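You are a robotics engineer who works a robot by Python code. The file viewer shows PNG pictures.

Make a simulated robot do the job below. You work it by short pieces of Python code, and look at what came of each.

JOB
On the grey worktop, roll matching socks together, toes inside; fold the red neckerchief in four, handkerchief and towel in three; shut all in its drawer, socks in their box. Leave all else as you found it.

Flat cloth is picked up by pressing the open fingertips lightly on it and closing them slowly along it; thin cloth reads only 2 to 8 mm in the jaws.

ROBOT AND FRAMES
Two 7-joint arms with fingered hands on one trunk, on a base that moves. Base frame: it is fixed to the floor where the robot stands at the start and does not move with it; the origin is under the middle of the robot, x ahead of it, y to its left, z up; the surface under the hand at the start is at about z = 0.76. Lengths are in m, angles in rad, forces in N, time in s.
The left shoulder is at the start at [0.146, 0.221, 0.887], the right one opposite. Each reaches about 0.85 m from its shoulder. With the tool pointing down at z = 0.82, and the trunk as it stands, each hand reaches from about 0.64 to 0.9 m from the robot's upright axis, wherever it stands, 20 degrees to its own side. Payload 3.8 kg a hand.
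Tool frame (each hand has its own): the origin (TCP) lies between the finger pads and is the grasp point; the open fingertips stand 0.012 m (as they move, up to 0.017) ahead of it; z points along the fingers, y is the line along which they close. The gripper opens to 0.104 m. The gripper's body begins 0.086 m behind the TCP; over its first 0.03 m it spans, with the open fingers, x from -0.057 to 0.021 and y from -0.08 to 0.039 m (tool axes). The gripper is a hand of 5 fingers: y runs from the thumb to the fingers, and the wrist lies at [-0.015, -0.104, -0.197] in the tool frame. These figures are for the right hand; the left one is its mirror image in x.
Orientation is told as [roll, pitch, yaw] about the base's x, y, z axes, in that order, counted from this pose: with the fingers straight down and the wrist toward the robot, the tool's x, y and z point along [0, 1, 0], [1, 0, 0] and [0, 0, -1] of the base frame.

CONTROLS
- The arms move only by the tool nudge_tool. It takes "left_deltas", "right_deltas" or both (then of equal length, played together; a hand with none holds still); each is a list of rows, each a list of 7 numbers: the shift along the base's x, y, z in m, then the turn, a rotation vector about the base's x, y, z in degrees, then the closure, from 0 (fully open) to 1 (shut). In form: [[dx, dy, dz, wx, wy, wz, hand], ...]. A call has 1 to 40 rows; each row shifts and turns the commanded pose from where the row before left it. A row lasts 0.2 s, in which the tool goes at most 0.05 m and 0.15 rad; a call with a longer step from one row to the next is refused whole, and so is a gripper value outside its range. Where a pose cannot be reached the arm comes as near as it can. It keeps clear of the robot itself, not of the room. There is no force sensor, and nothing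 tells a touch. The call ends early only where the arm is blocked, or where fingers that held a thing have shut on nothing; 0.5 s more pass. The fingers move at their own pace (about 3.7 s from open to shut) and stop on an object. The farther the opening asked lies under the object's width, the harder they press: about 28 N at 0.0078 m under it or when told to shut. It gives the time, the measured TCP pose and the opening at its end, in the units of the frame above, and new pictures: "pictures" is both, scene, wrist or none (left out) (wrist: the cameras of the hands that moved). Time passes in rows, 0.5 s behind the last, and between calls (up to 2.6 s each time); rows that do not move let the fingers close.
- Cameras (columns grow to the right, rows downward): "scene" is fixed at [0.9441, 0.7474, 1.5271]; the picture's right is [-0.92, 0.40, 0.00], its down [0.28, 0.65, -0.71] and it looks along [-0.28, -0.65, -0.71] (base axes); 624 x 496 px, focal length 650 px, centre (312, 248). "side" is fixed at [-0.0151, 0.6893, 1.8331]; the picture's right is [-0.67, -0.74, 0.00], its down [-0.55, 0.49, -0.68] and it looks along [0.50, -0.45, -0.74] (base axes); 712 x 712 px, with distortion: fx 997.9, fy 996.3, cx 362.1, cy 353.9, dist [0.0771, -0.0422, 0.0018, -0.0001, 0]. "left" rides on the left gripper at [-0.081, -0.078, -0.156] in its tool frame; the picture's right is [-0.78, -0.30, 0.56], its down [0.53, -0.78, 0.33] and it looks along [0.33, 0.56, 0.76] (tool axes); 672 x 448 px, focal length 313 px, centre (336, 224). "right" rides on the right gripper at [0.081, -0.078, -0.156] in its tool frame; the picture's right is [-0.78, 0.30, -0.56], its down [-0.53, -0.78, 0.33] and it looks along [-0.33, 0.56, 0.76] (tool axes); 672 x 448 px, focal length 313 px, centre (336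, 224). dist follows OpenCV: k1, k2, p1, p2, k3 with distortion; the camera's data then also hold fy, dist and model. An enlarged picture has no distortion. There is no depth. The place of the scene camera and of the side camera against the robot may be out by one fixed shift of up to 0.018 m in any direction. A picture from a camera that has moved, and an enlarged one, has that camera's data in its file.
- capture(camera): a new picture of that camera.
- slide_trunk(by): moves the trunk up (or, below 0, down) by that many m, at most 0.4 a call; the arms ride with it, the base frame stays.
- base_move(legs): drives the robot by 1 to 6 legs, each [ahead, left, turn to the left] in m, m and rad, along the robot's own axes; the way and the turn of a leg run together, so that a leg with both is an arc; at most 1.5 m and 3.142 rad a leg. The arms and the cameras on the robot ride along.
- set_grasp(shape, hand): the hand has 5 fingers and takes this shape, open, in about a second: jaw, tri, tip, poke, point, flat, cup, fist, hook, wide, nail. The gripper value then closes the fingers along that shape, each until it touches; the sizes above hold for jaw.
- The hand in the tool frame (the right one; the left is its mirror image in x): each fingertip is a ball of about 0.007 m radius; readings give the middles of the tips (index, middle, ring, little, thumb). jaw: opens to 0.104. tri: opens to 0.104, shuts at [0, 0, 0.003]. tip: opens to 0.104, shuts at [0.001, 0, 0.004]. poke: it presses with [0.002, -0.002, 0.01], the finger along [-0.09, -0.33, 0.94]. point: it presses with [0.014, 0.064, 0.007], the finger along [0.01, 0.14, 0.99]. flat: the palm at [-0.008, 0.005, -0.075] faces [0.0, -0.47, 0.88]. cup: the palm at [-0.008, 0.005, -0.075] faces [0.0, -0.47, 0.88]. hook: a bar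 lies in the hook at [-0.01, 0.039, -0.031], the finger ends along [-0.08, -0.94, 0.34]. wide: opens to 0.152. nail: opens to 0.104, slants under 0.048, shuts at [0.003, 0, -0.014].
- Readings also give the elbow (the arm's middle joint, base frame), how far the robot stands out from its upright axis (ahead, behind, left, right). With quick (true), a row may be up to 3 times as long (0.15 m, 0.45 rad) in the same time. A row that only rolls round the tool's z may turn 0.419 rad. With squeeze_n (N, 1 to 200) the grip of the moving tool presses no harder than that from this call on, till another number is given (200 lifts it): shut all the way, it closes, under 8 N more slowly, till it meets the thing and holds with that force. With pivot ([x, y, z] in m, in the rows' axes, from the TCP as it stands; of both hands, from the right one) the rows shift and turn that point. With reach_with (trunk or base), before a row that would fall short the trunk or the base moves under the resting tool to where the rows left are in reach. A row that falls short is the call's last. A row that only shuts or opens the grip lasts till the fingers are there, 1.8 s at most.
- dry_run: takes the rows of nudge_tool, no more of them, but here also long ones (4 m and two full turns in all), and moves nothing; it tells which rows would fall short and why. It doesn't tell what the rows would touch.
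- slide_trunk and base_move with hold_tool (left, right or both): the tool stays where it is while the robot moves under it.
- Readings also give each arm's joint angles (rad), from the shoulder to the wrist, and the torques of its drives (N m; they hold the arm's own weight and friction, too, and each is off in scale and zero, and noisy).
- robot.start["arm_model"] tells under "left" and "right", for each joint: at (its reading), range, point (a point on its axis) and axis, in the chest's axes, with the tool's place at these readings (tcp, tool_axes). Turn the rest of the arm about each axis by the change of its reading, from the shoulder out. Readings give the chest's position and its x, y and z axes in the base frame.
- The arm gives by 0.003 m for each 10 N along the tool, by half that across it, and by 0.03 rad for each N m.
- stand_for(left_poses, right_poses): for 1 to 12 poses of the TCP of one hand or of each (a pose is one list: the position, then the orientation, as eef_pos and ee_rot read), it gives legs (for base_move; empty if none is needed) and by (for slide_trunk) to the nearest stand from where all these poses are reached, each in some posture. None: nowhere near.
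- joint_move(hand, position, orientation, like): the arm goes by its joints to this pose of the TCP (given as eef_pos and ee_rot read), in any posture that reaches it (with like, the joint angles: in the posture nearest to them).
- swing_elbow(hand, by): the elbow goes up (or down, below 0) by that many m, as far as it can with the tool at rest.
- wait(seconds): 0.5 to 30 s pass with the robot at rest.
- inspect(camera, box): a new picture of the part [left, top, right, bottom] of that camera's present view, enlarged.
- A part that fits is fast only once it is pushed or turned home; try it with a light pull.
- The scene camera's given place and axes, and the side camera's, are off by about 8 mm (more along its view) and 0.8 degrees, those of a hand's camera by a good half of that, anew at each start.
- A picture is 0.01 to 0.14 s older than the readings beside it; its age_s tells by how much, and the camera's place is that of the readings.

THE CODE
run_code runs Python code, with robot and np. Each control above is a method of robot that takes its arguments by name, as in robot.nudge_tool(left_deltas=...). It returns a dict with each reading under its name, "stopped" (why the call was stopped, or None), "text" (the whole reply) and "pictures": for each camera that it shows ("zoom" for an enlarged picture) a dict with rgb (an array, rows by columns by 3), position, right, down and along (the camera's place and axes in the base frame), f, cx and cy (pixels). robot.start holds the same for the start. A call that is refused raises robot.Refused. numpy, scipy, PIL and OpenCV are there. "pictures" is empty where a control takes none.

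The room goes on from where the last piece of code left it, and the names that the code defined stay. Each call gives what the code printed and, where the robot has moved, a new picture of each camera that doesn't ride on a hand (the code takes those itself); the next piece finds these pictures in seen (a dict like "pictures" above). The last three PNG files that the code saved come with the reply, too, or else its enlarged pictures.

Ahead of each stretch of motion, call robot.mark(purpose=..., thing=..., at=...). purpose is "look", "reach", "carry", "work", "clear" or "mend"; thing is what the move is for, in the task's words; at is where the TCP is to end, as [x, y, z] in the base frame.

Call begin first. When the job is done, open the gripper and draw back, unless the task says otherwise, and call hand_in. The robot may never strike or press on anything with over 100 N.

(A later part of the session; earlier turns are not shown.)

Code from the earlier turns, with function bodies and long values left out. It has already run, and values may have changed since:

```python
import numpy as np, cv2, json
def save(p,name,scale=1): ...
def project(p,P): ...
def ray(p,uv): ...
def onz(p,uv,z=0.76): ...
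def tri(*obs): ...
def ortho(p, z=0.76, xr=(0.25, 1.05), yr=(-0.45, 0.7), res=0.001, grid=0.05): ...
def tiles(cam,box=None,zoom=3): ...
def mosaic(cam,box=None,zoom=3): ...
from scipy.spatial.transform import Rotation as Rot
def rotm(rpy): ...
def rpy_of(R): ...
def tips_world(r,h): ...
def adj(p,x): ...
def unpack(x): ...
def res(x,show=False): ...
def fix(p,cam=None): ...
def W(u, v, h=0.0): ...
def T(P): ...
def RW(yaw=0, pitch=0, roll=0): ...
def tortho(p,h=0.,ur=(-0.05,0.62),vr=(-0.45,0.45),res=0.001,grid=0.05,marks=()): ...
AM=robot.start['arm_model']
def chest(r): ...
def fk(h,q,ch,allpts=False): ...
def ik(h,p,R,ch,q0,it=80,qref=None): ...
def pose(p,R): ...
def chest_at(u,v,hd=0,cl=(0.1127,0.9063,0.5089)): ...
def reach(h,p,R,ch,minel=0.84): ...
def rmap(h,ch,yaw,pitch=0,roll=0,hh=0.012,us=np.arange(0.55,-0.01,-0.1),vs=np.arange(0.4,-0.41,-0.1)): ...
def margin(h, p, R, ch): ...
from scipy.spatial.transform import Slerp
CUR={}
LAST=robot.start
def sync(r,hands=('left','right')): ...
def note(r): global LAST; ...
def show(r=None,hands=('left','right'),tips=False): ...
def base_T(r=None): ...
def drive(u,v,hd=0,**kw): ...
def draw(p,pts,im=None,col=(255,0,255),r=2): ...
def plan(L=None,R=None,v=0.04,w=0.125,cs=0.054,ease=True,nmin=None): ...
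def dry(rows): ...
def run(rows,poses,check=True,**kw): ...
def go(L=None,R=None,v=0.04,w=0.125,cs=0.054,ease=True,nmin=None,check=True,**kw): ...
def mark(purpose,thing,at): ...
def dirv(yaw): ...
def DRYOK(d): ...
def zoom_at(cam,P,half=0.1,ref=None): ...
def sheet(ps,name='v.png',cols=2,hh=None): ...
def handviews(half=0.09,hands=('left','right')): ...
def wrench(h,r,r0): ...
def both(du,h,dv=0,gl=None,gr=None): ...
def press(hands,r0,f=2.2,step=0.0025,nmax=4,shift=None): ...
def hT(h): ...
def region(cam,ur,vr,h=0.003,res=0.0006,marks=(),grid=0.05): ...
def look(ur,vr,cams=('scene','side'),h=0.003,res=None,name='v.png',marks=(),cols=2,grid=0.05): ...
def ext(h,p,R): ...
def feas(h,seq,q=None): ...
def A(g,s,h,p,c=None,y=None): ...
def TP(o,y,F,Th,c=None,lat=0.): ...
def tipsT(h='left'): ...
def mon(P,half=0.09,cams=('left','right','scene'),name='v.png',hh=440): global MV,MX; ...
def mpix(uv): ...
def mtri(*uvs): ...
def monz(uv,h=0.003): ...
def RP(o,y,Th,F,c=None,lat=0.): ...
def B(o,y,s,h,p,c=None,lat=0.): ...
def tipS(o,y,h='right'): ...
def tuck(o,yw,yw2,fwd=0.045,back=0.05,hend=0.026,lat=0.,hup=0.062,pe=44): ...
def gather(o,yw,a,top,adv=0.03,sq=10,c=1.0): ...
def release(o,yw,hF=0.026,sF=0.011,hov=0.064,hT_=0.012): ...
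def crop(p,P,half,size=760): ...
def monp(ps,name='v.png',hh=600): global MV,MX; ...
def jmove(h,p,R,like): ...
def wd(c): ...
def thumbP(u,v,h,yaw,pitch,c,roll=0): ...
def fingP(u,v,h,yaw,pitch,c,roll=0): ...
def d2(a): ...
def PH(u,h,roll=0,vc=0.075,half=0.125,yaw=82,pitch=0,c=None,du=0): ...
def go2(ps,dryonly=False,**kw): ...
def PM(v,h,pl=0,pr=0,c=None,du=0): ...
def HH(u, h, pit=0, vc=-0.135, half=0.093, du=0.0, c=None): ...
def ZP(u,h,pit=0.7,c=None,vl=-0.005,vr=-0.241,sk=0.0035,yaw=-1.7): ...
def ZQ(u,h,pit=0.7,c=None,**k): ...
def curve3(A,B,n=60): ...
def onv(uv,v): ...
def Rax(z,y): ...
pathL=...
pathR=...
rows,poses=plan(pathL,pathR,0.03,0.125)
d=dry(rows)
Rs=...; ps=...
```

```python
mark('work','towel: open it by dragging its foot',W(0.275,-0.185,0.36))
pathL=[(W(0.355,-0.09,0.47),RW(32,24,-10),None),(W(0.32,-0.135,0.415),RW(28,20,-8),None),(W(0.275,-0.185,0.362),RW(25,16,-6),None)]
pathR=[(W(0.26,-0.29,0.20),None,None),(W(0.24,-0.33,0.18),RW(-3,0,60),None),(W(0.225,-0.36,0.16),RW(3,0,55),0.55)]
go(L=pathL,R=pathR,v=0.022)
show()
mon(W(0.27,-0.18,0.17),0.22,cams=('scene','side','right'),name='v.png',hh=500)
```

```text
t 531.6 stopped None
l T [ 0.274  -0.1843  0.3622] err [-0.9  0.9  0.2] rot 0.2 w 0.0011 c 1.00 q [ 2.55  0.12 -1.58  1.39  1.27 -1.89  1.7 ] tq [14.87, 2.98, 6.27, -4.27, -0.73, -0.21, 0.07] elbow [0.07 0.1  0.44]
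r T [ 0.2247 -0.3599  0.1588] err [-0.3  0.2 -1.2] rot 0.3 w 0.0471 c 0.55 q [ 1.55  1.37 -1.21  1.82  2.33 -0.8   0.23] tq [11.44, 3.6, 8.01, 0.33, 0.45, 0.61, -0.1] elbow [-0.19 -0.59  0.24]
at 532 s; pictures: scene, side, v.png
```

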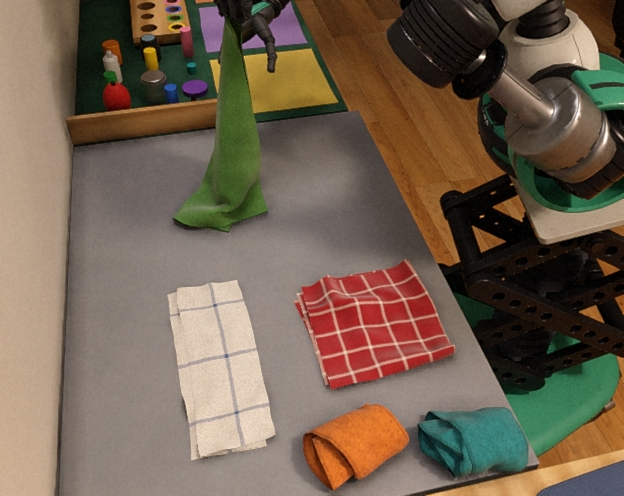

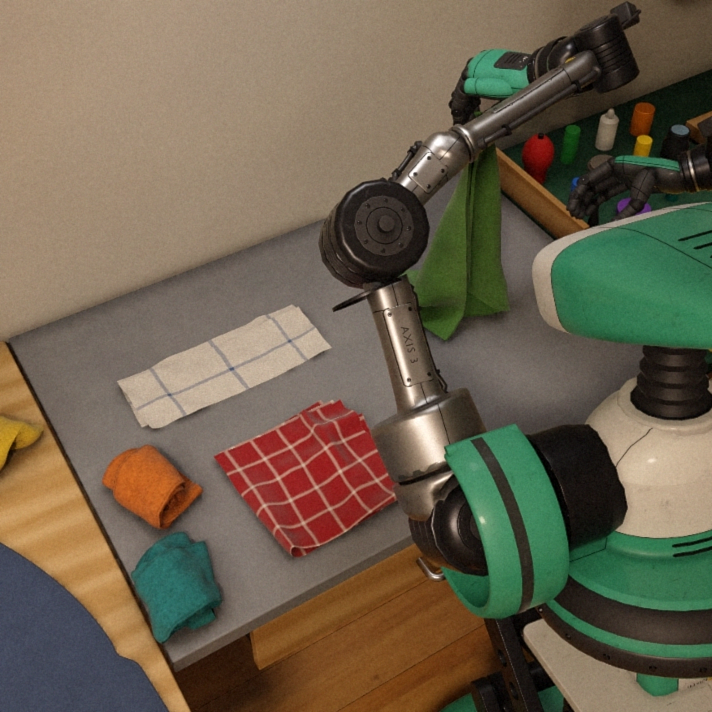

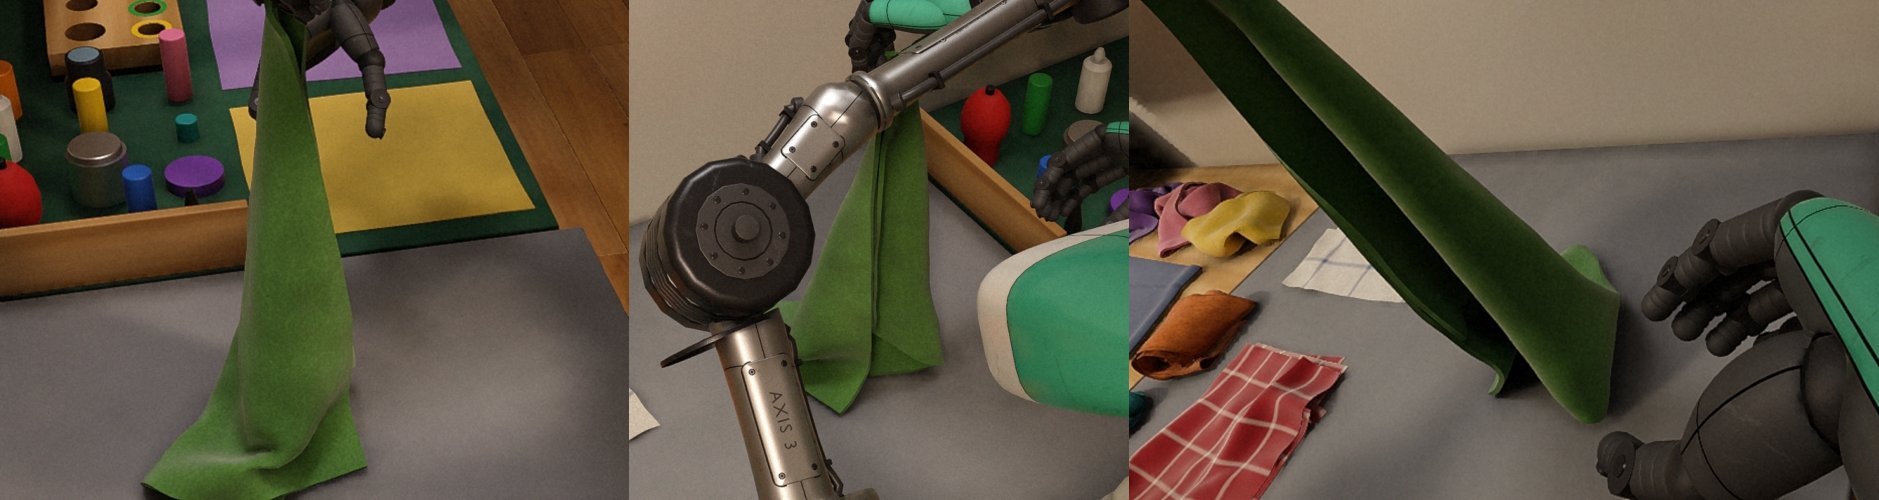

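```python
H=T(np.array(LAST['left_eef_pos']))
mon(W(0.26,-0.21,0.10),0.12,cams=('side','right','scene'),name='v.png',hh=520)
p=robot.capture(camera='left')['pictures']['left']; save(p['rgb'],'l.png')
```

```text
at 534 s; pictures: v.png, l.png
```

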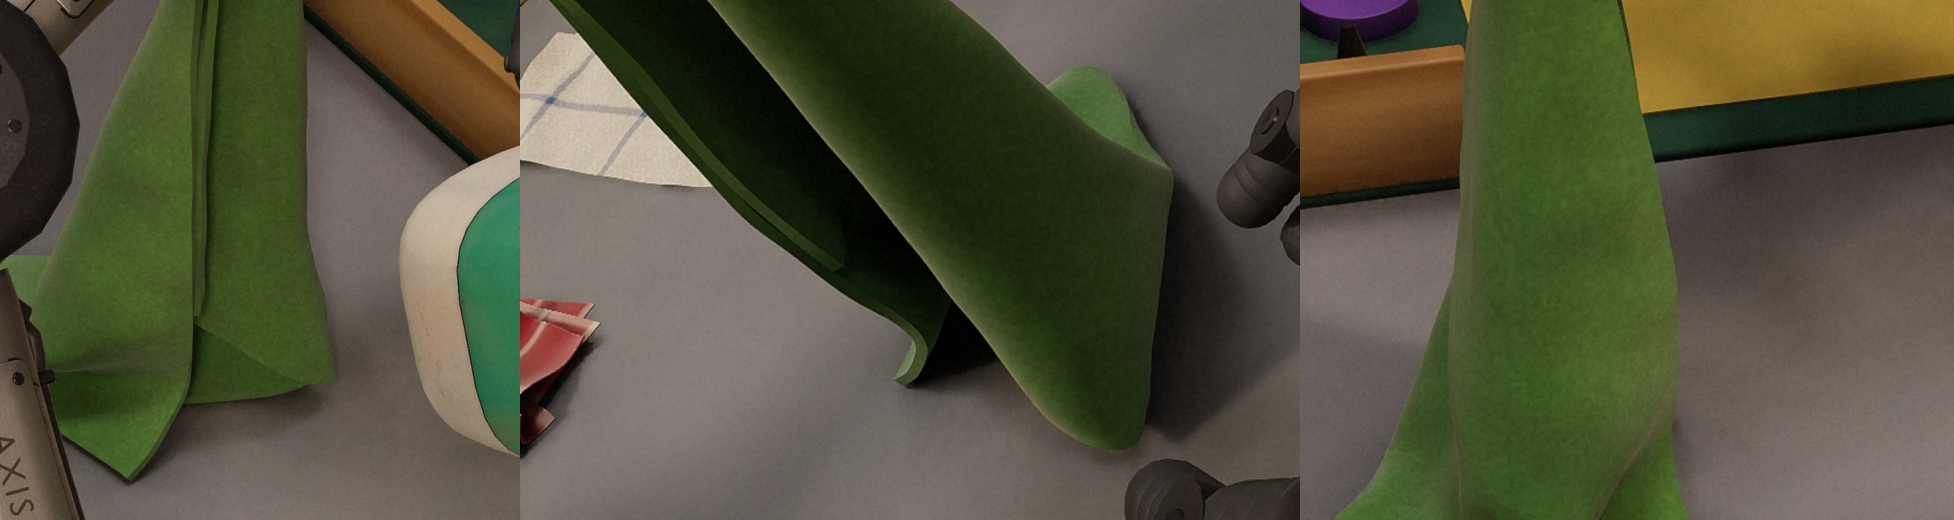

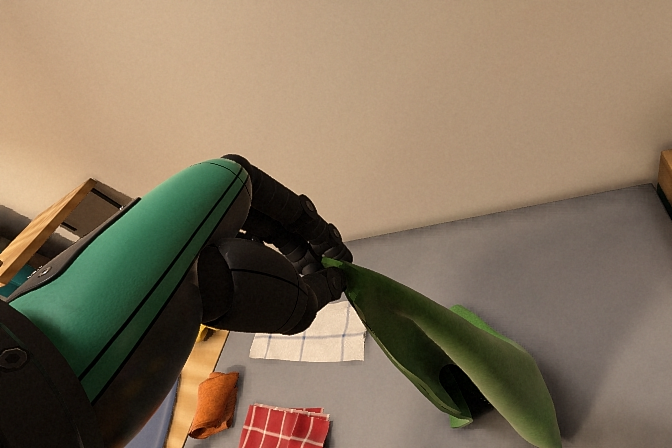

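```python
for nm,pts in [('K',[(197,316),(838,268)]),('lobe tip',[(332,381),(1125,450)]),('b',[(131,482),(903,383)])]:
    X,e=mtri(*pts); print(nm,X.round(4),np.round(e,4),round(np.linalg.norm(X-H),3))
print('back',monz((1172,172),0.01).round(3))
pl=fix(robot.capture(camera='left')['pictures']['left'],'left')
K3,_=mtri((197,316),(838,268)); Lt,_=mtri((332,381),(1125,450))
im=pl['rgb'].copy()
import cv2
for X in (K3,Lt,H+(Lt-H)*0.8,H+(Lt-H)*0.6):
    uv=project(pl,W(*X)); cv2.circle(im,(int(uv[0]),int(uv[1])),3,(255,0,0),-1)
save(cv2.resize(im[224:,300:640],None,fx=3,fy=3),'l.png')
```

```text
K [ 0.2567 -0.1705  0.0889] [0.0016 0.0016] 0.274
lobe tip [ 0.2469 -0.2526  0.0114] [0.0002 0.0002] 0.358
b [ 0.2519 -0.1365  0.0012] [0.002 0.002] 0.365
back [ 0.365 -0.218  0.01 ]
at 534 s; pictures: l.png
```

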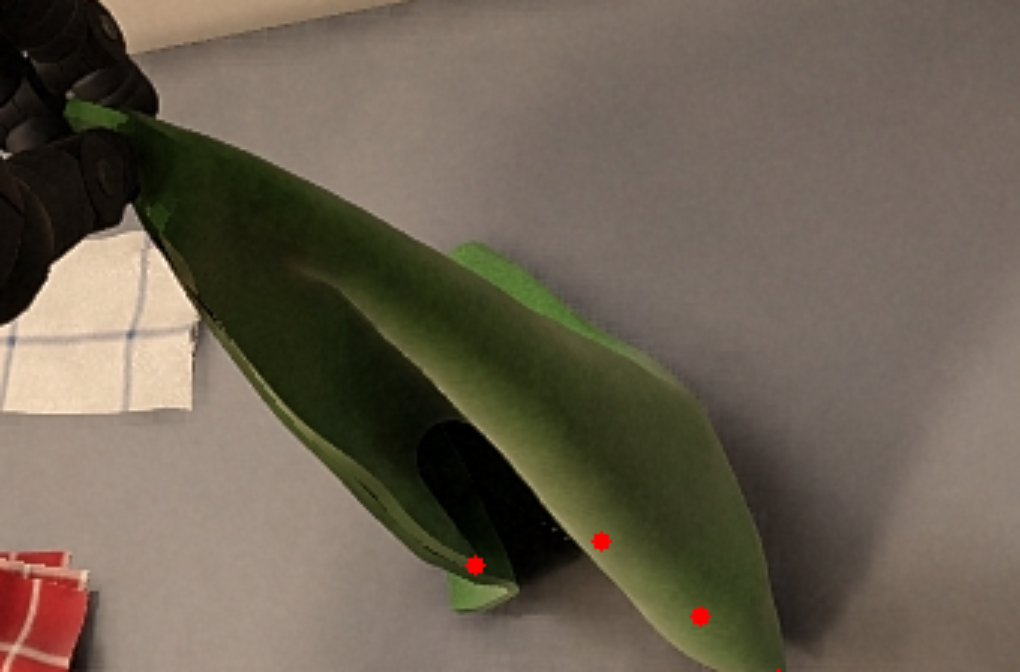

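```python
import time
print({k:(T(v[0]).round(3), v[2]) for k,v in CUR.items()})
a=robot.capture(camera='scene')['pictures']['scene']
b=robot.capture(camera='side')['pictures']['side']
from PIL import Image
Image.fromarray(a['rgb']).resize((1248,992)).save('s1.png')
Image.fromarray(b['rgb']).save('s2.png')
```

```text
{'left': (array([ 0.275, -0.185,  0.362]), 1.0), 'right': (array([ 0.225, -0.36 ,  0.16 ]), 0.55)}
at 534 s; pictures: s1.png, s2.png
```

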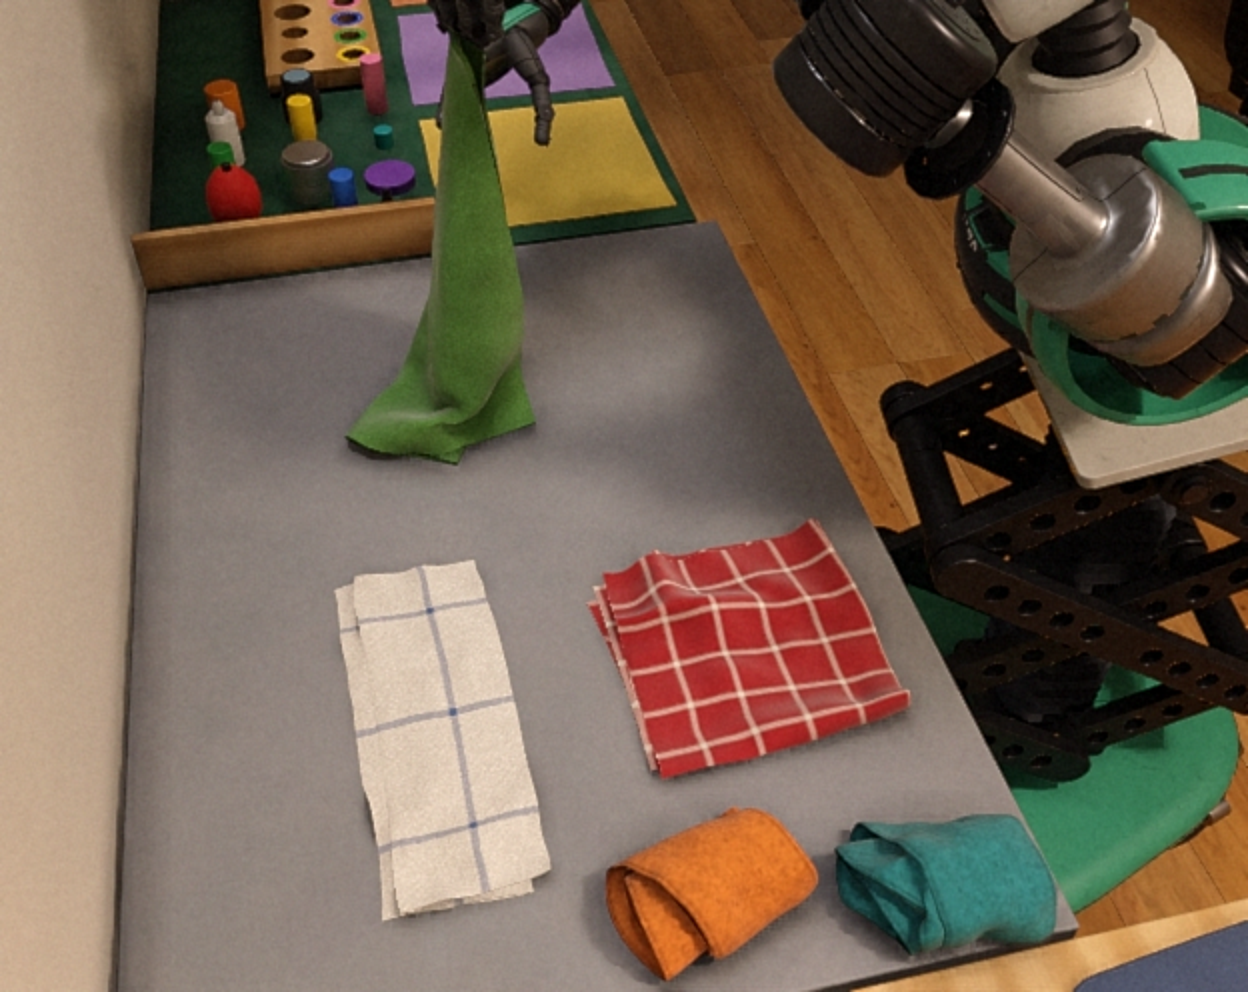

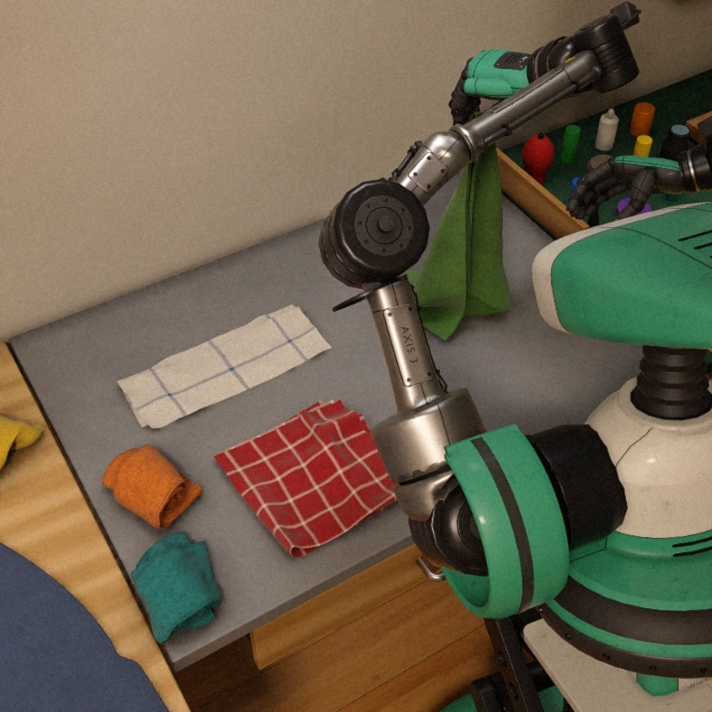

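```python
a=robot.capture(camera='right')['pictures']['right']
b=robot.capture(camera='left')['pictures']['left']
Image.fromarray(a['rgb']).resize((1344,896),Image.LANCZOS).save('s1.png')
Image.fromarray(b['rgb']).resize((1344,896),Image.LANCZOS).save('s2.png')
mon(W(0.28,-0.18,0.08),0.16,cams=('right','scene','side'),name='v.png',hh=600)
show()
```

```text
t 531.6 stopped None
l T [ 0.274  -0.1843  0.3622] err [-0.9  0.9  0.2] rot 0.2 w 0.0011 c 1.00 q [ 2.55  0.12 -1.58  1.39  1.27 -1.89  1.7 ] tq [14.87, 2.98, 6.27, -4.27, -0.73, -0.21, 0.07] elbow [0.07 0.1  0.44]
r T [ 0.2247 -0.3599  0.1588] err [-0.3  0.2 -1.2] rot 0.3 w 0.0471 c 0.55 q [ 1.55  1.37 -1.21  1.82  2.33 -0.8   0.23] tq [11.44, 3.6, 8.01, 0.33, 0.45, 0.61, -0.1] elbow [-0.19 -0.59  0.24]
at 534 s; pictures: s1.png, s2.png
```

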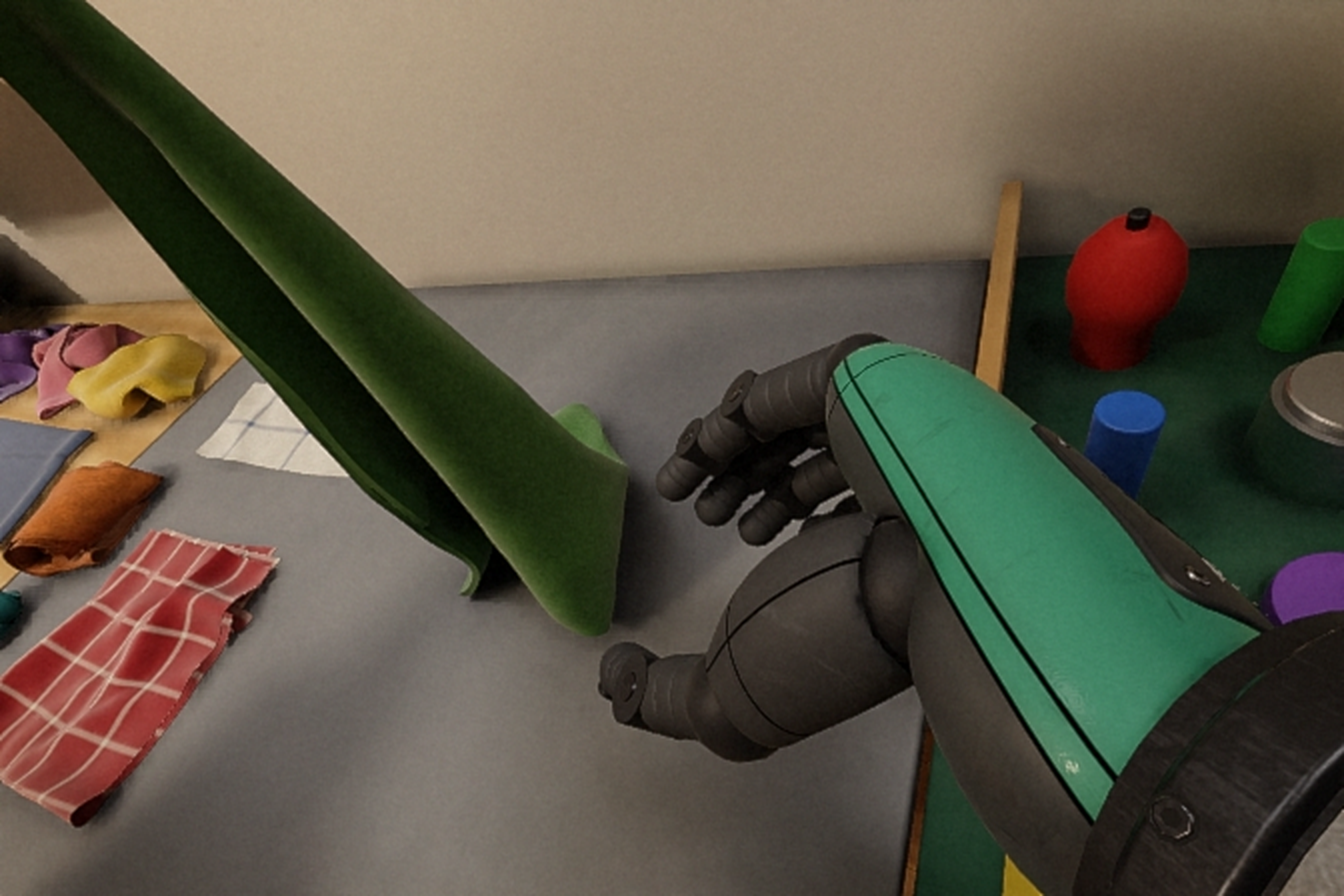

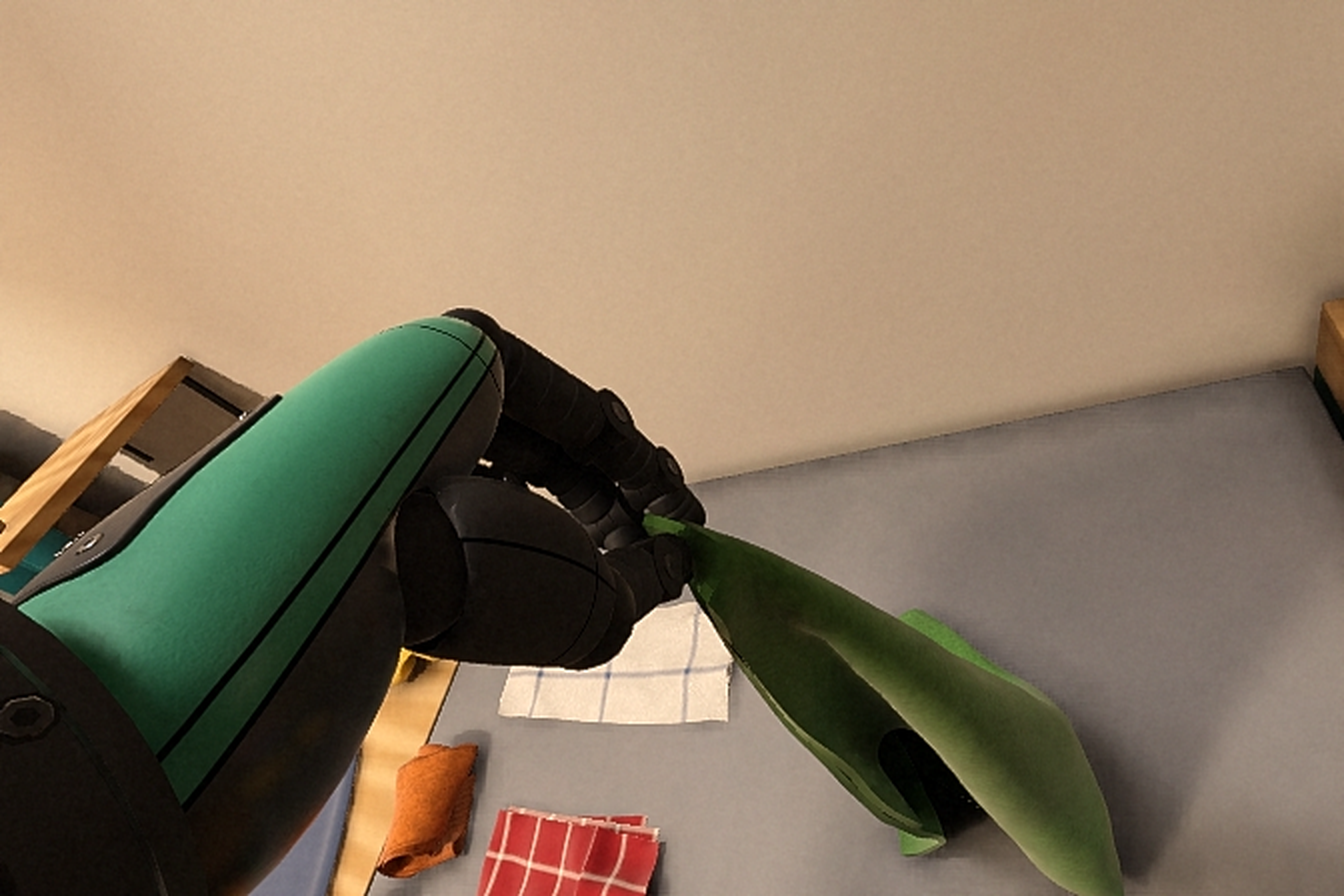

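```python
ps=[]
for c in ('left','right','side','scene'):
    try: ps.append(zoom_at(c,W(0.265,-0.175,0.08),0.11))
    except Exception as e: print(c,e)
import copy
pp=[]
for p in ps:
    q=dict(p); q['rgb']=(255*(p['rgb']/255.0)**0.55).astype(np.uint8); pp.append(q)
sheet(pp,'v2.png',cols=2,hh=600)
```

```text
at 534 s; pictures: v2.png
```

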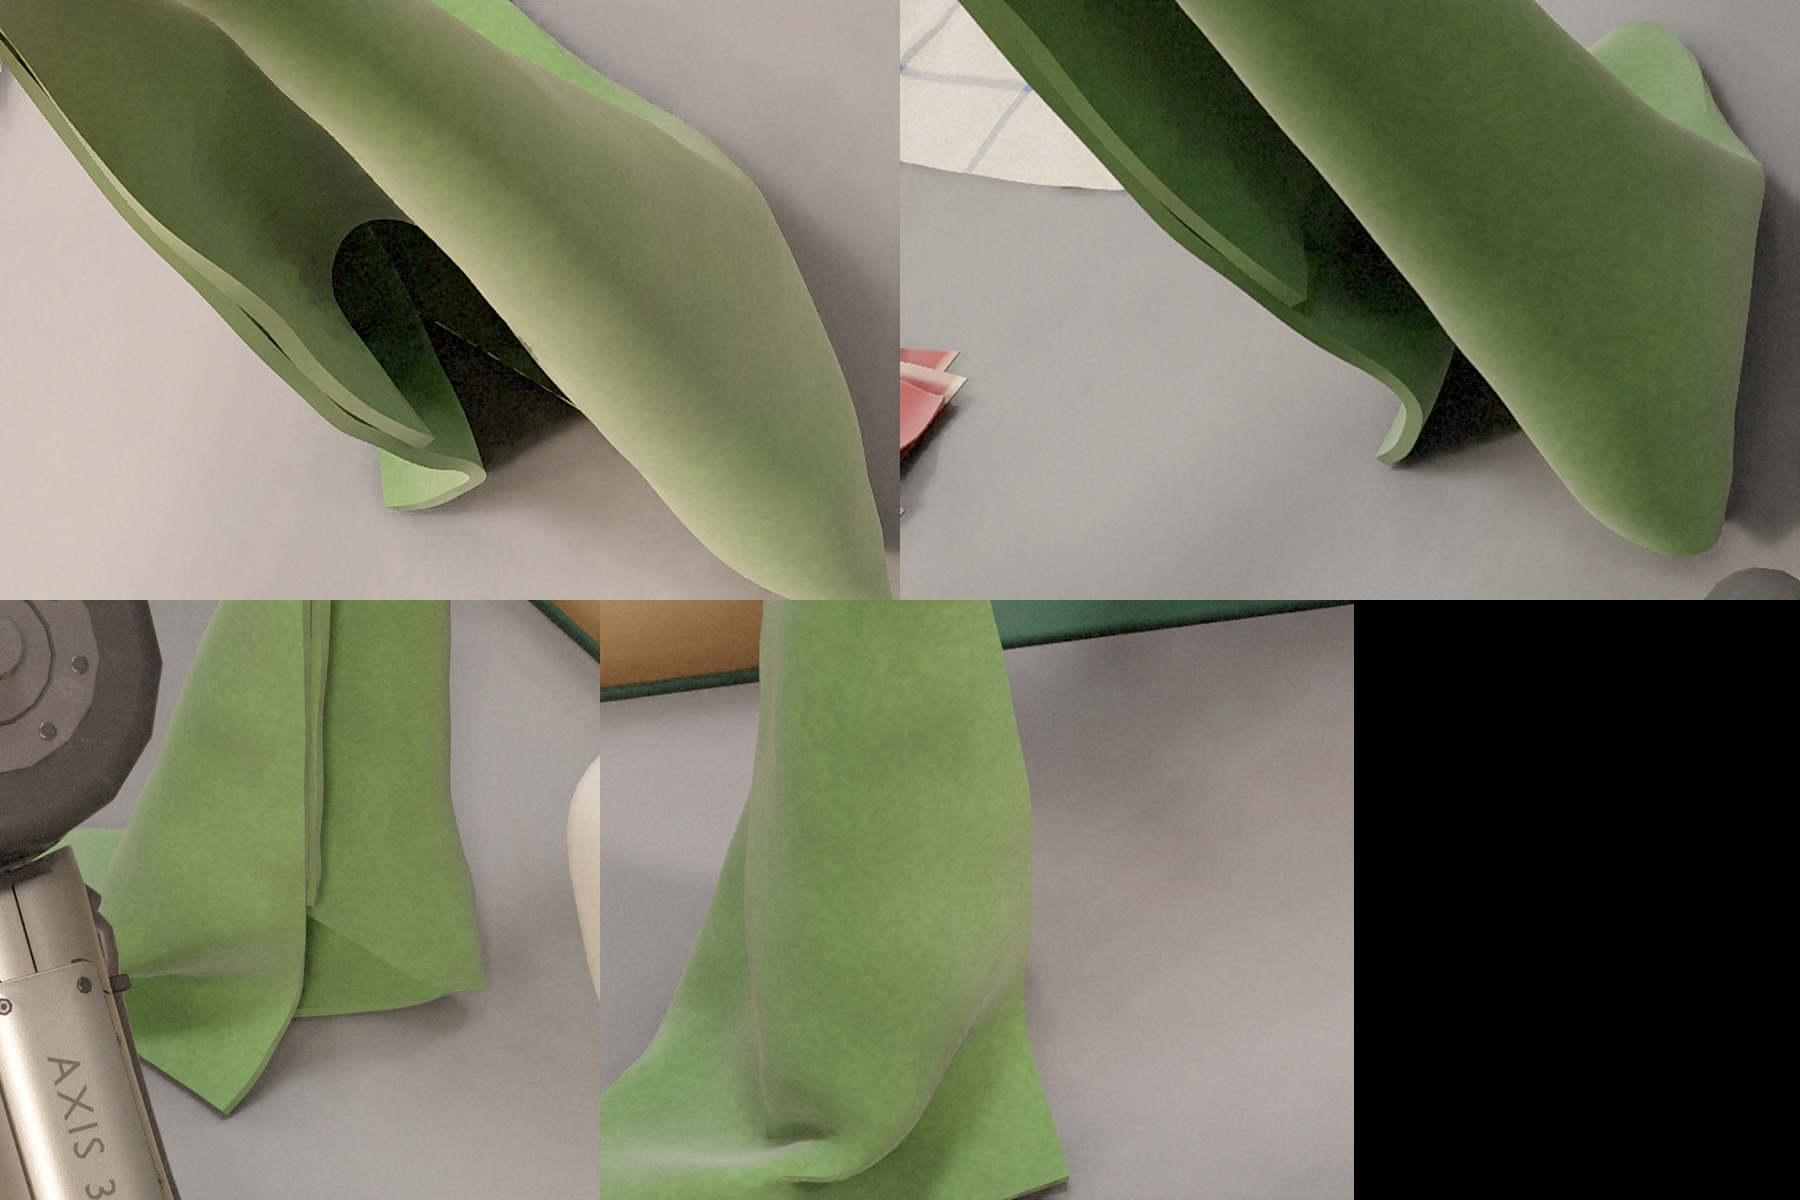

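```python
print(np.array(AM['right']['range']))
Kp=W(0.265,-0.185,0.095)
for yaw,pit,roll in [(-90,0,45),(-70,0,45),(-70,-15,60),(-60,0,60),(-60,-20,80),(-90,-25,60),(-90,-25,80),(-70,0,25)]:
    R1=RW(yaw,pit,roll)
    ch=chest(LAST); lo,hi=np.array(AM['right']['range']).T
    q=np.array(LAST['right_joint angles'])
    sl=Slerp([0,1],Rot.from_matrix([CUR['right'][1],R1]))
    for s in np.linspace(0.1,1,10):
        q,e=ik('right',CUR['right'][0]*(1-s)+Kp*s,sl(s).as_matrix(),ch,q)
    pts=fk('right',q,ch,True)[2]
    print((yaw,pit,roll),'e %.4f'%e,q.round(2),'elb',T(pts[3]).round(2),'wr',T(pts[5]).round(2))
    rows,poses=plan(None,[(W(0.19,-0.2,0.11),R1,0.6),(Kp,R1,0.6)])
    d=dry(rows); print('   dry',DRYOK(d),'' if DRYOK(d) else d['text'][:260])
```

```text
[[-1.1519  2.9671]
 [-0.4014  2.5656]
 [-2.5656  2.5656]
 [ 0.0349  2.5133]
 [-2.8623  2.8623]
 [-2.0071  2.0071]
 [-3.002   3.002 ]]
(-90, 0, 45) e 0.0309 [ 1.83  0.35 -1.61  1.9   0.68 -1.98  2.97] elb [ 0.04 -0.42  0.25] wr [ 0.13 -0.1   0.23]
   dry False right hand would fall short: row 7, 8, 9, 10 (row 7: joint 4 at its end (1 is at the shoulder); short by 0.008 m and 0.07 rad; another posture of the arm reaches the last pose; with reach_with the robot looks for a place from which the rows are in reach)
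right
(-70, 0, 45) e 0.0001 [ 1.62  0.49 -1.45  2.11  0.4  -1.9   2.69] elb [ 0.01 -0.46  0.19] wr [ 0.09 -0.14  0.22]
   dry False right hand would fall short: row 7, 8, 9 (row 7: joint 4 at its end (1 is at the shoulder); short by 0.008 m and 0.052 rad; another posture of the arm reaches the last pose; with reach_with the robot looks for a place from which the rows are in reach)
right fi
(-70, -15, 60) e 0.0001 [ 1.47  0.62 -1.38  2.22  0.26 -1.7   2.94] elb [-0.02 -0.49  0.16] wr [ 0.07 -0.17  0.2 ]
   dry False right hand would fall short: row 7, 8, 9, 10, 11 (row 7: joint 4 at its end (1 is at the shoulder); short by 0.011 m and 0.087 rad; another posture of the arm reaches the last pose; with reach_with the robot looks for a place from which the rows are in reach)

(-60, 0, 60) e 0.0000 [ 1.39  0.67 -1.39  2.26  0.03 -1.6   2.68] elb [-0.04 -0.5   0.15] wr [ 0.06 -0.18  0.18]
   dry False right hand would fall short: row 6, 7, 8, 9 (row 6: joint 4 at its end (1 is at the shoulder); short by 0.012 m and 0.07 rad; another posture of the arm reaches the last pose; with reach_with the robot looks for a place from which the rows are in reach)
right 
(-60, -20, 80) e 0.0001 [ 1.    0.69 -1.13  2.28 -0.19 -1.36  2.97] elb [-0.09 -0.49  0.08] wr [ 0.05 -0.2   0.15]
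   dry False right hand would fall short: row 7, 8, 9, 10, 11 (row 7: joint 4 at its end (1 is at the shoulder); short by 0.005 m and 0.035 rad; another posture of the arm reaches the last pose; with reach_with the robot looks for a place from which the rows are in reach)

(-90, -25, 60) e 0.0073 [ 1.16  0.35 -1.1   2.1   0.02 -1.98  2.97] elb [-0.02 -0.41  0.08] wr [ 0.09 -0.13  0.21]
   dry False right hand would fall short: row 8, 9, 10, 11, 12, 13, 14 (row 8: joint 4 at its end (1 is at the shoulder); short by 0.012 m and 0.122 rad; another posture of the arm reaches the last pose; with reach_with the robot looks for a place from which the rows are i
(-90, -25, 80) e 0.0003 [ 0.86  0.2  -1.05  2.05 -0.61 -1.86  2.97] elb [-0.07 -0.36  0.02] wr [ 0.07 -0.1   0.16]
   dry False right hand would fall short: row 7, 8, 9, 10, 11, 12, 13, 14, 15 (row 7: joint 4 at its end (1 is at the shoulder); short by 0.005 m and 0.035 rad; another posture of the arm reaches the last pose; with reach_with the robot looks for a place from which the row
(-70, 0, 25) e 0.0001 [ 1.82  0.39 -1.49  1.9   0.82 -1.95  2.54] elb [ 0.03 -0.43  0.25] wr [ 0.14 -0.12  0.27]
   dry True
at 534 s; pictures: scene, side
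```

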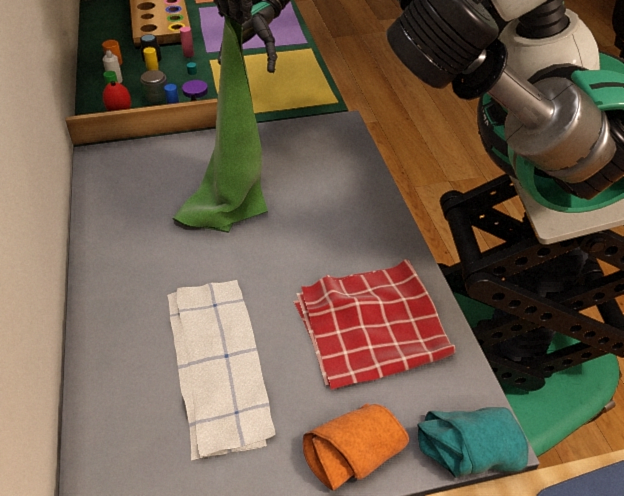

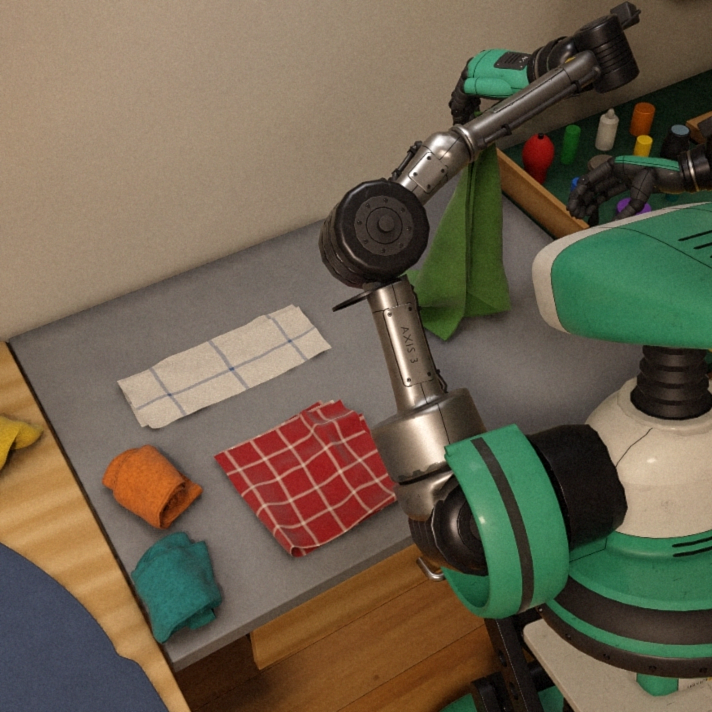

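```python
RK=RW(-65,0,45)
wp=[(W(0.20,-0.30,0.145),RW(-32,0,50),0.68),(W(0.218,-0.222,0.10),RK,0.74)]
rows,poses=plan(None,wp); d=dry(rows); print(len(rows['right']),DRYOK(d),d['text'][:400])
if DRYOK(d):
    mark('reach','towel corner',W(0.275,-0.195,0.10))
    go(R=wp); show(tips=False)
    print(tipsT('right'))
    def gam(p,g=0.55):
        q=dict(p); q['rgb']=(255*(p['rgb']/255.0)**g).astype(np.uint8); return q
    mon(W(0.255,-0.19,0.07),0.10,cams=('left','right','side'),hh=600)
    sheet([gam(p) for p in MV],'v.png',cols=3,hh=600)
```

```text
11 False right hand would fall short: row 7, 8 (row 7: joint 4 at its end (1 is at the shoulder); short by 0.004 m and 0.035 rad; another posture of the arm reaches the last pose; with reach_with the robot looks for a place from which the rows are in reach)
right fingertips at the last pose, as now bent (base frame): [[0.643, -0.2, 0.859], [0.631, -0.203, 0.847], [0.617, -0.207, 0.838], [0.599, -0.214, 0.8
at 534 s; pictures: scene, side
```

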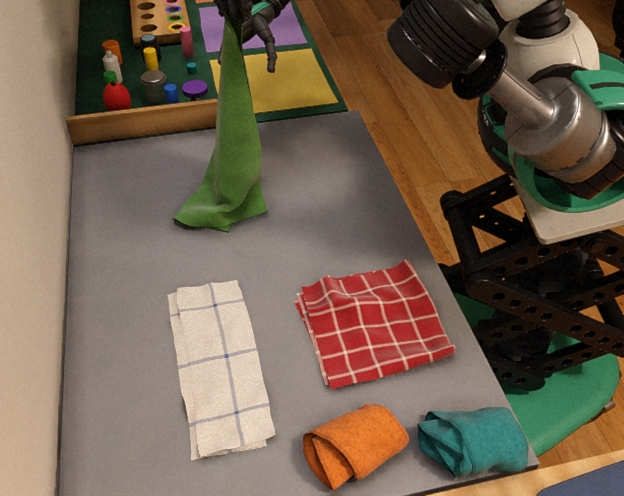

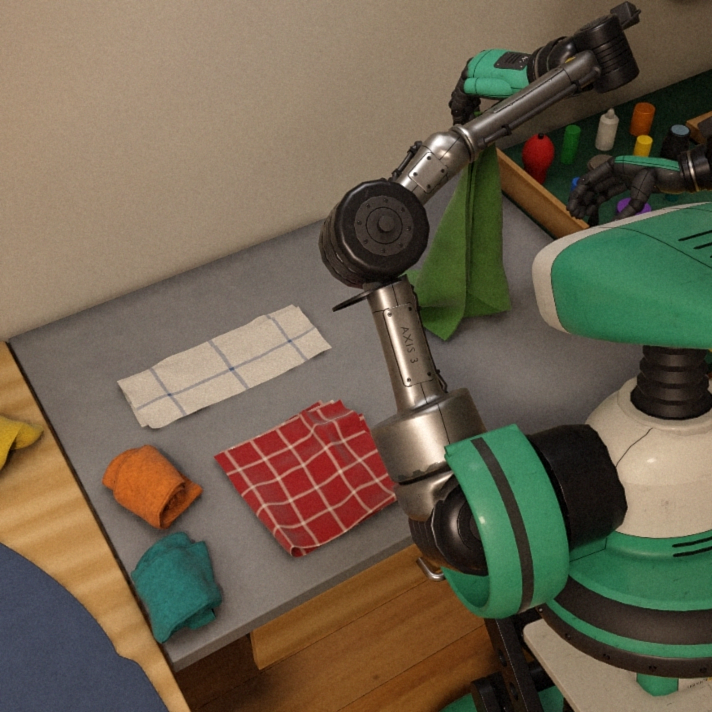

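```python
def gam(p,g=0.55):
    q=dict(p); q['rgb']=(255*(p['rgb']/255.0)**g).astype(np.uint8); return q
def monb(P,half=0.09,cams=('left','right','side'),hh=600,g=0.55):
    mon(P,half,cams=cams,hh=hh); sheet([gam(p,g) for p in MV],'v.png',cols=len(cams),hh=hh)
wp=[(W(0.21,-0.305,0.145),RW(-32,0,42),0.68),(W(0.222,-0.222,0.095),RK,0.74)]
rows,poses=plan(None,wp); d=dry(rows); print(len(rows['right']),DRYOK(d),d['text'][:400])
if DRYOK(d):
    mark('reach','towel corner',W(0.275,-0.195,0.10))
    go(R=wp); show(tips=False)
    print(tipsT('right'))
    monb(W(0.255,-0.19,0.07),0.10)
```

```text
11 True every row is in reach
right fingertips at the last pose, as now bent (base frame): [[0.646, -0.201, 0.854], [0.635, -0.204, 0.842], [0.62, -0.208, 0.833], [0.603, -0.215, 0.832], [0.625, -0.141, 0.851]]
t 537.0 stopped None
l T [ 0.2744 -0.1842  0.3623] err [-0.5  0.9  0.3] rot 0.2 w 0.0011 c 1.00 q [ 2.56  0.12 -1.57  1.38  1.27 -1.9   1.7 ] tq [14.96, 3.5, 6.04, -3.85, -0.77, -0.06, 0.08] elbow [0.07 0.1  0.44]
r T [ 0.2211 -0.2214  0.0942] err [-0.8  0.7 -0.8] rot 0.1 w 0.0274 c 0.74 q [ 1.61  0.73 -1.46  2.36  0.41 -1.82  2.66] tq [12.67, 1.18, 6.2, 1.16, -0.98, -0.02, -0.17] elbow [-0.03 -0.51  0.2 ]
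[[ 0.2362 -0.2365  0.0954]
 [ 0.2254 -0.2429  0.0835]
 [ 0.2133 -0.2483  0.0749]
 [ 0.1947 -0.2587  0.0735]
 [ 0.2137 -0.201   0.0921]]
at 537 s; pictures: scene, side
```

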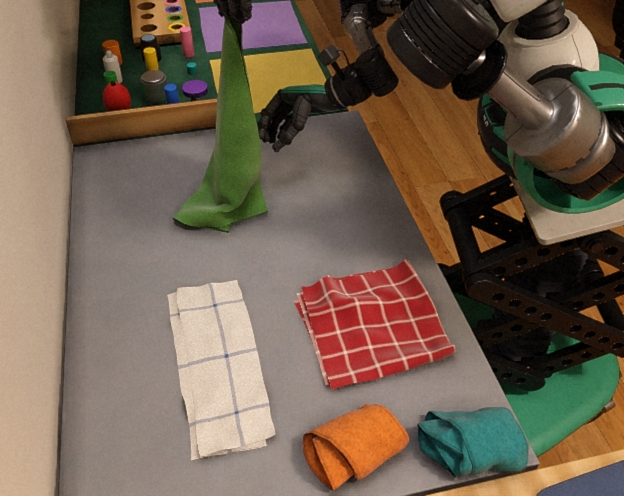

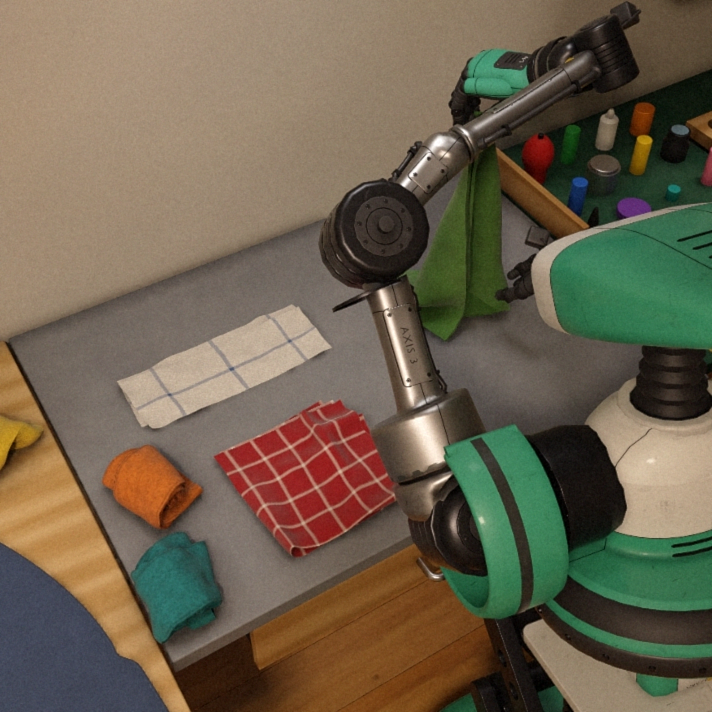

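```python
def monb(P,half=0.09,cams=('left','right'),hh=620,g=0.55):
    if len(cams)>2: hh=460
    mon(P,half,cams=cams,hh=hh); sheet([gam(p,g) for p in MV],'v.png',cols=len(cams),hh=hh)
monb(W(0.255,-0.19,0.07),0.09)
```

```text
at 537 s; pictures: v.png
```

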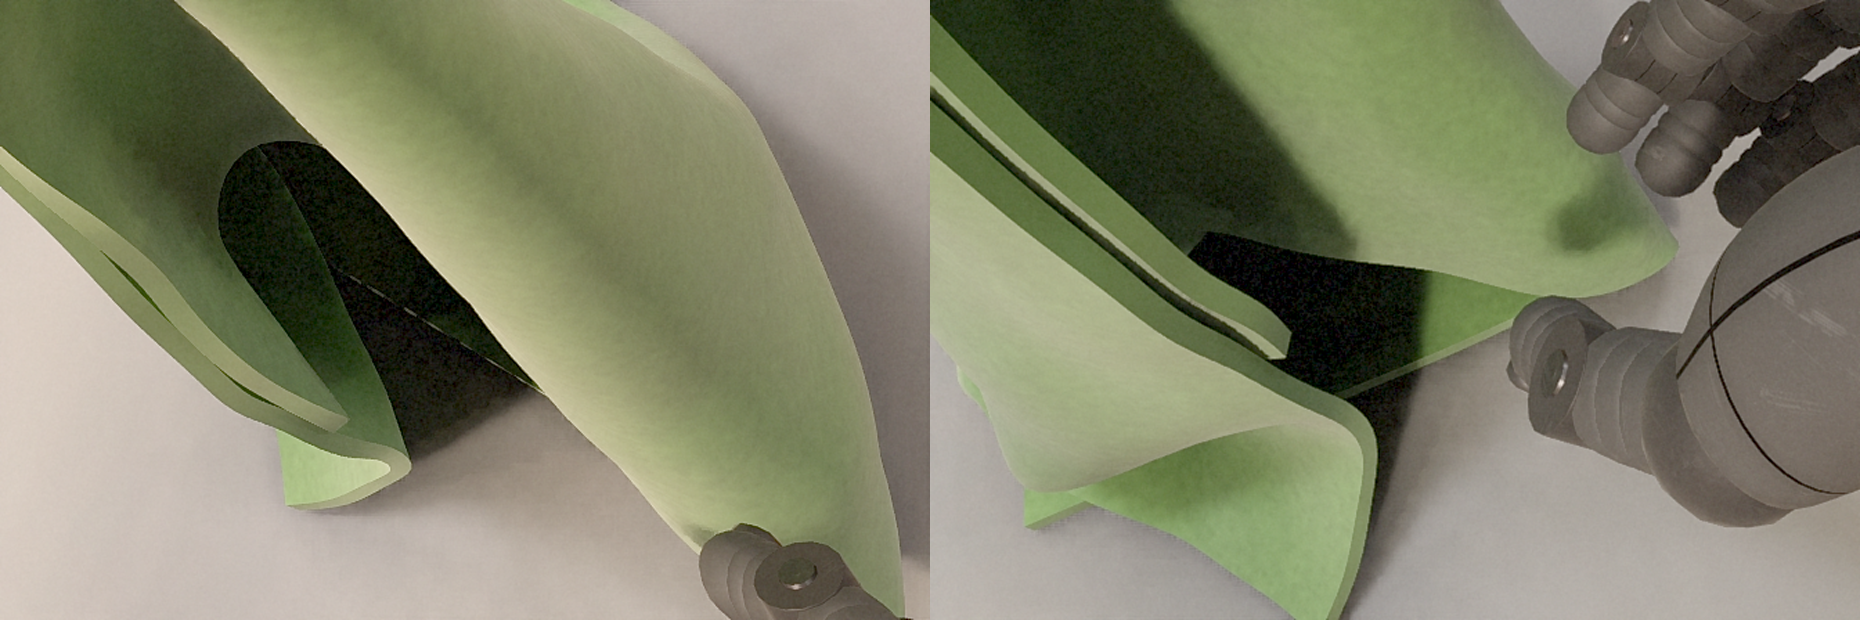

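```python
print('K',mtri((343,424),(1283,353)))
print('thumb',mtri((738,562),(1555,335)), tipsT('right')[4])
print('bend',mtri((400,468),(1368,440)))
```

```text
K (array([ 0.2576, -0.1707,  0.0832]), [0.0001, 0.0001])
thumb (array([ 0.2593, -0.2214, -0.0091]), [0.0034, 0.0034]) [ 0.2137 -0.201   0.0921]
bend (array([ 0.2579, -0.1692,  0.036 ]), [0.0009, 0.0009])
at 537 s; pictures: none, as the robot has not moved
```

```python
curve3([(220,220),(228,175),(250,148),(300,143)],[(1190,255),(1208,232),(1280,243),(1350,255),(1450,272),(1520,290),(1590,295),(1650,275),(1675,250)],120)
print('hem'); curve3([(320,402),(250,350),(200,300),(100,225)],[(1289,335),(1230,290),(1180,255),(1100,200),(1000,120),(935,70)],120)
for v in (-0.17,-0.175): print([onv(p,v) for p in [(343,420),(300,360),(250,290),(220,220)]])
```

```text
(220, 220) [ 0.2828 -0.1621  0.1007] 0.0108 0
(228, 175) [ 0.2939 -0.1607  0.0887] 0.0122 0
(250, 148) [ 0.3035 -0.1607  0.0763] 0.0118 0
(300, 143) [ 0.312  -0.1633  0.0615] 0.0077 0
hem
(320, 402) [ 0.2576 -0.1722  0.1021] 0.0001 17
(250, 350) [ 0.2593 -0.1693  0.1327] 0.0 61
(200, 300) [ 0.2624 -0.1675  0.1532] 0.0 87
(100, 225) [ 0.2669 -0.1617  0.1718] 0.0051 119
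[array([ 0.2587, -0.17  ,  0.0806]), array([ 0.2635, -0.17  ,  0.1068]), array([ 0.2687, -0.17  ,  0.135 ]), array([ 0.2762, -0.17  ,  0.1511])]
[array([ 0.2559, -0.175 ,  0.0975]), array([ 0.2605, -0.175 ,  0.1227]), array([ 0.2655, -0.175 ,  0.1497]), array([ 0.2727, -0.175 ,  0.1651])]
at 537 s; pictures: none, as the robot has not moved
```

```python
wp=[thumbP(0.243,-0.192,0.062,-65,0,0.78,45),thumbP(0.272,-0.183,0.053,-65,0,0.74,45),thumbP(0.272,-0.147,0.055,-65,0,0.38,45)]
rows,poses=plan(None,wp,v=0.02); d=dry(rows); print(len(rows['right']),DRYOK(d),d['text'][:300])
if DRYOK(d):
    go(R=wp,v=0.02); show(tips=False)
    print(tipsT('right'))
    monb(W(0.27,-0.175,0.08),0.09)
```

```text
12 True every row is in reach
right fingertips at the last pose, as now bent (base frame): [[0.714, -0.165, 0.816], [0.703, -0.169, 0.804], [0.689, -0.172, 0.796], [0.67, -0.18, 0.794], [0.699, -0.125, 0.813]]
t 539.8 stopped None
l T [ 0.2745 -0.1841  0.3622] err [-0.4  1.   0.2] rot 0.2 w 0.0011 c 1.00 q [ 2.55  0.12 -1.58  1.39  1.27 -1.89  1.7 ] tq [15.48, 2.83, 6.19, -3.91, -0.81, -0.14, 0.1] elbow [0.07 0.1  0.44]
r T [ 0.2866 -0.1845  0.0552] err [-0.5 -0.  -1.9] rot 0.2 w 0.0627 c 0.38 q [ 1.59  0.53 -1.52  2.05  0.33 -1.7   2.66] tq [14.31, -0.29, 6.73, 1.69, -1.19, -0.08, -0.11] elbow [ 0.   -0.47  0.18]
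[[ 0.3098 -0.216   0.0563]
 [ 0.2985 -0.2215  0.0447]
 [ 0.2863 -0.229   0.036 ]
 [ 0.2687 -0.2387  0.0338]
 [ 0.2716 -0.1473  0.0534]]
at 540 s; pictures: scene, side, v.png
```

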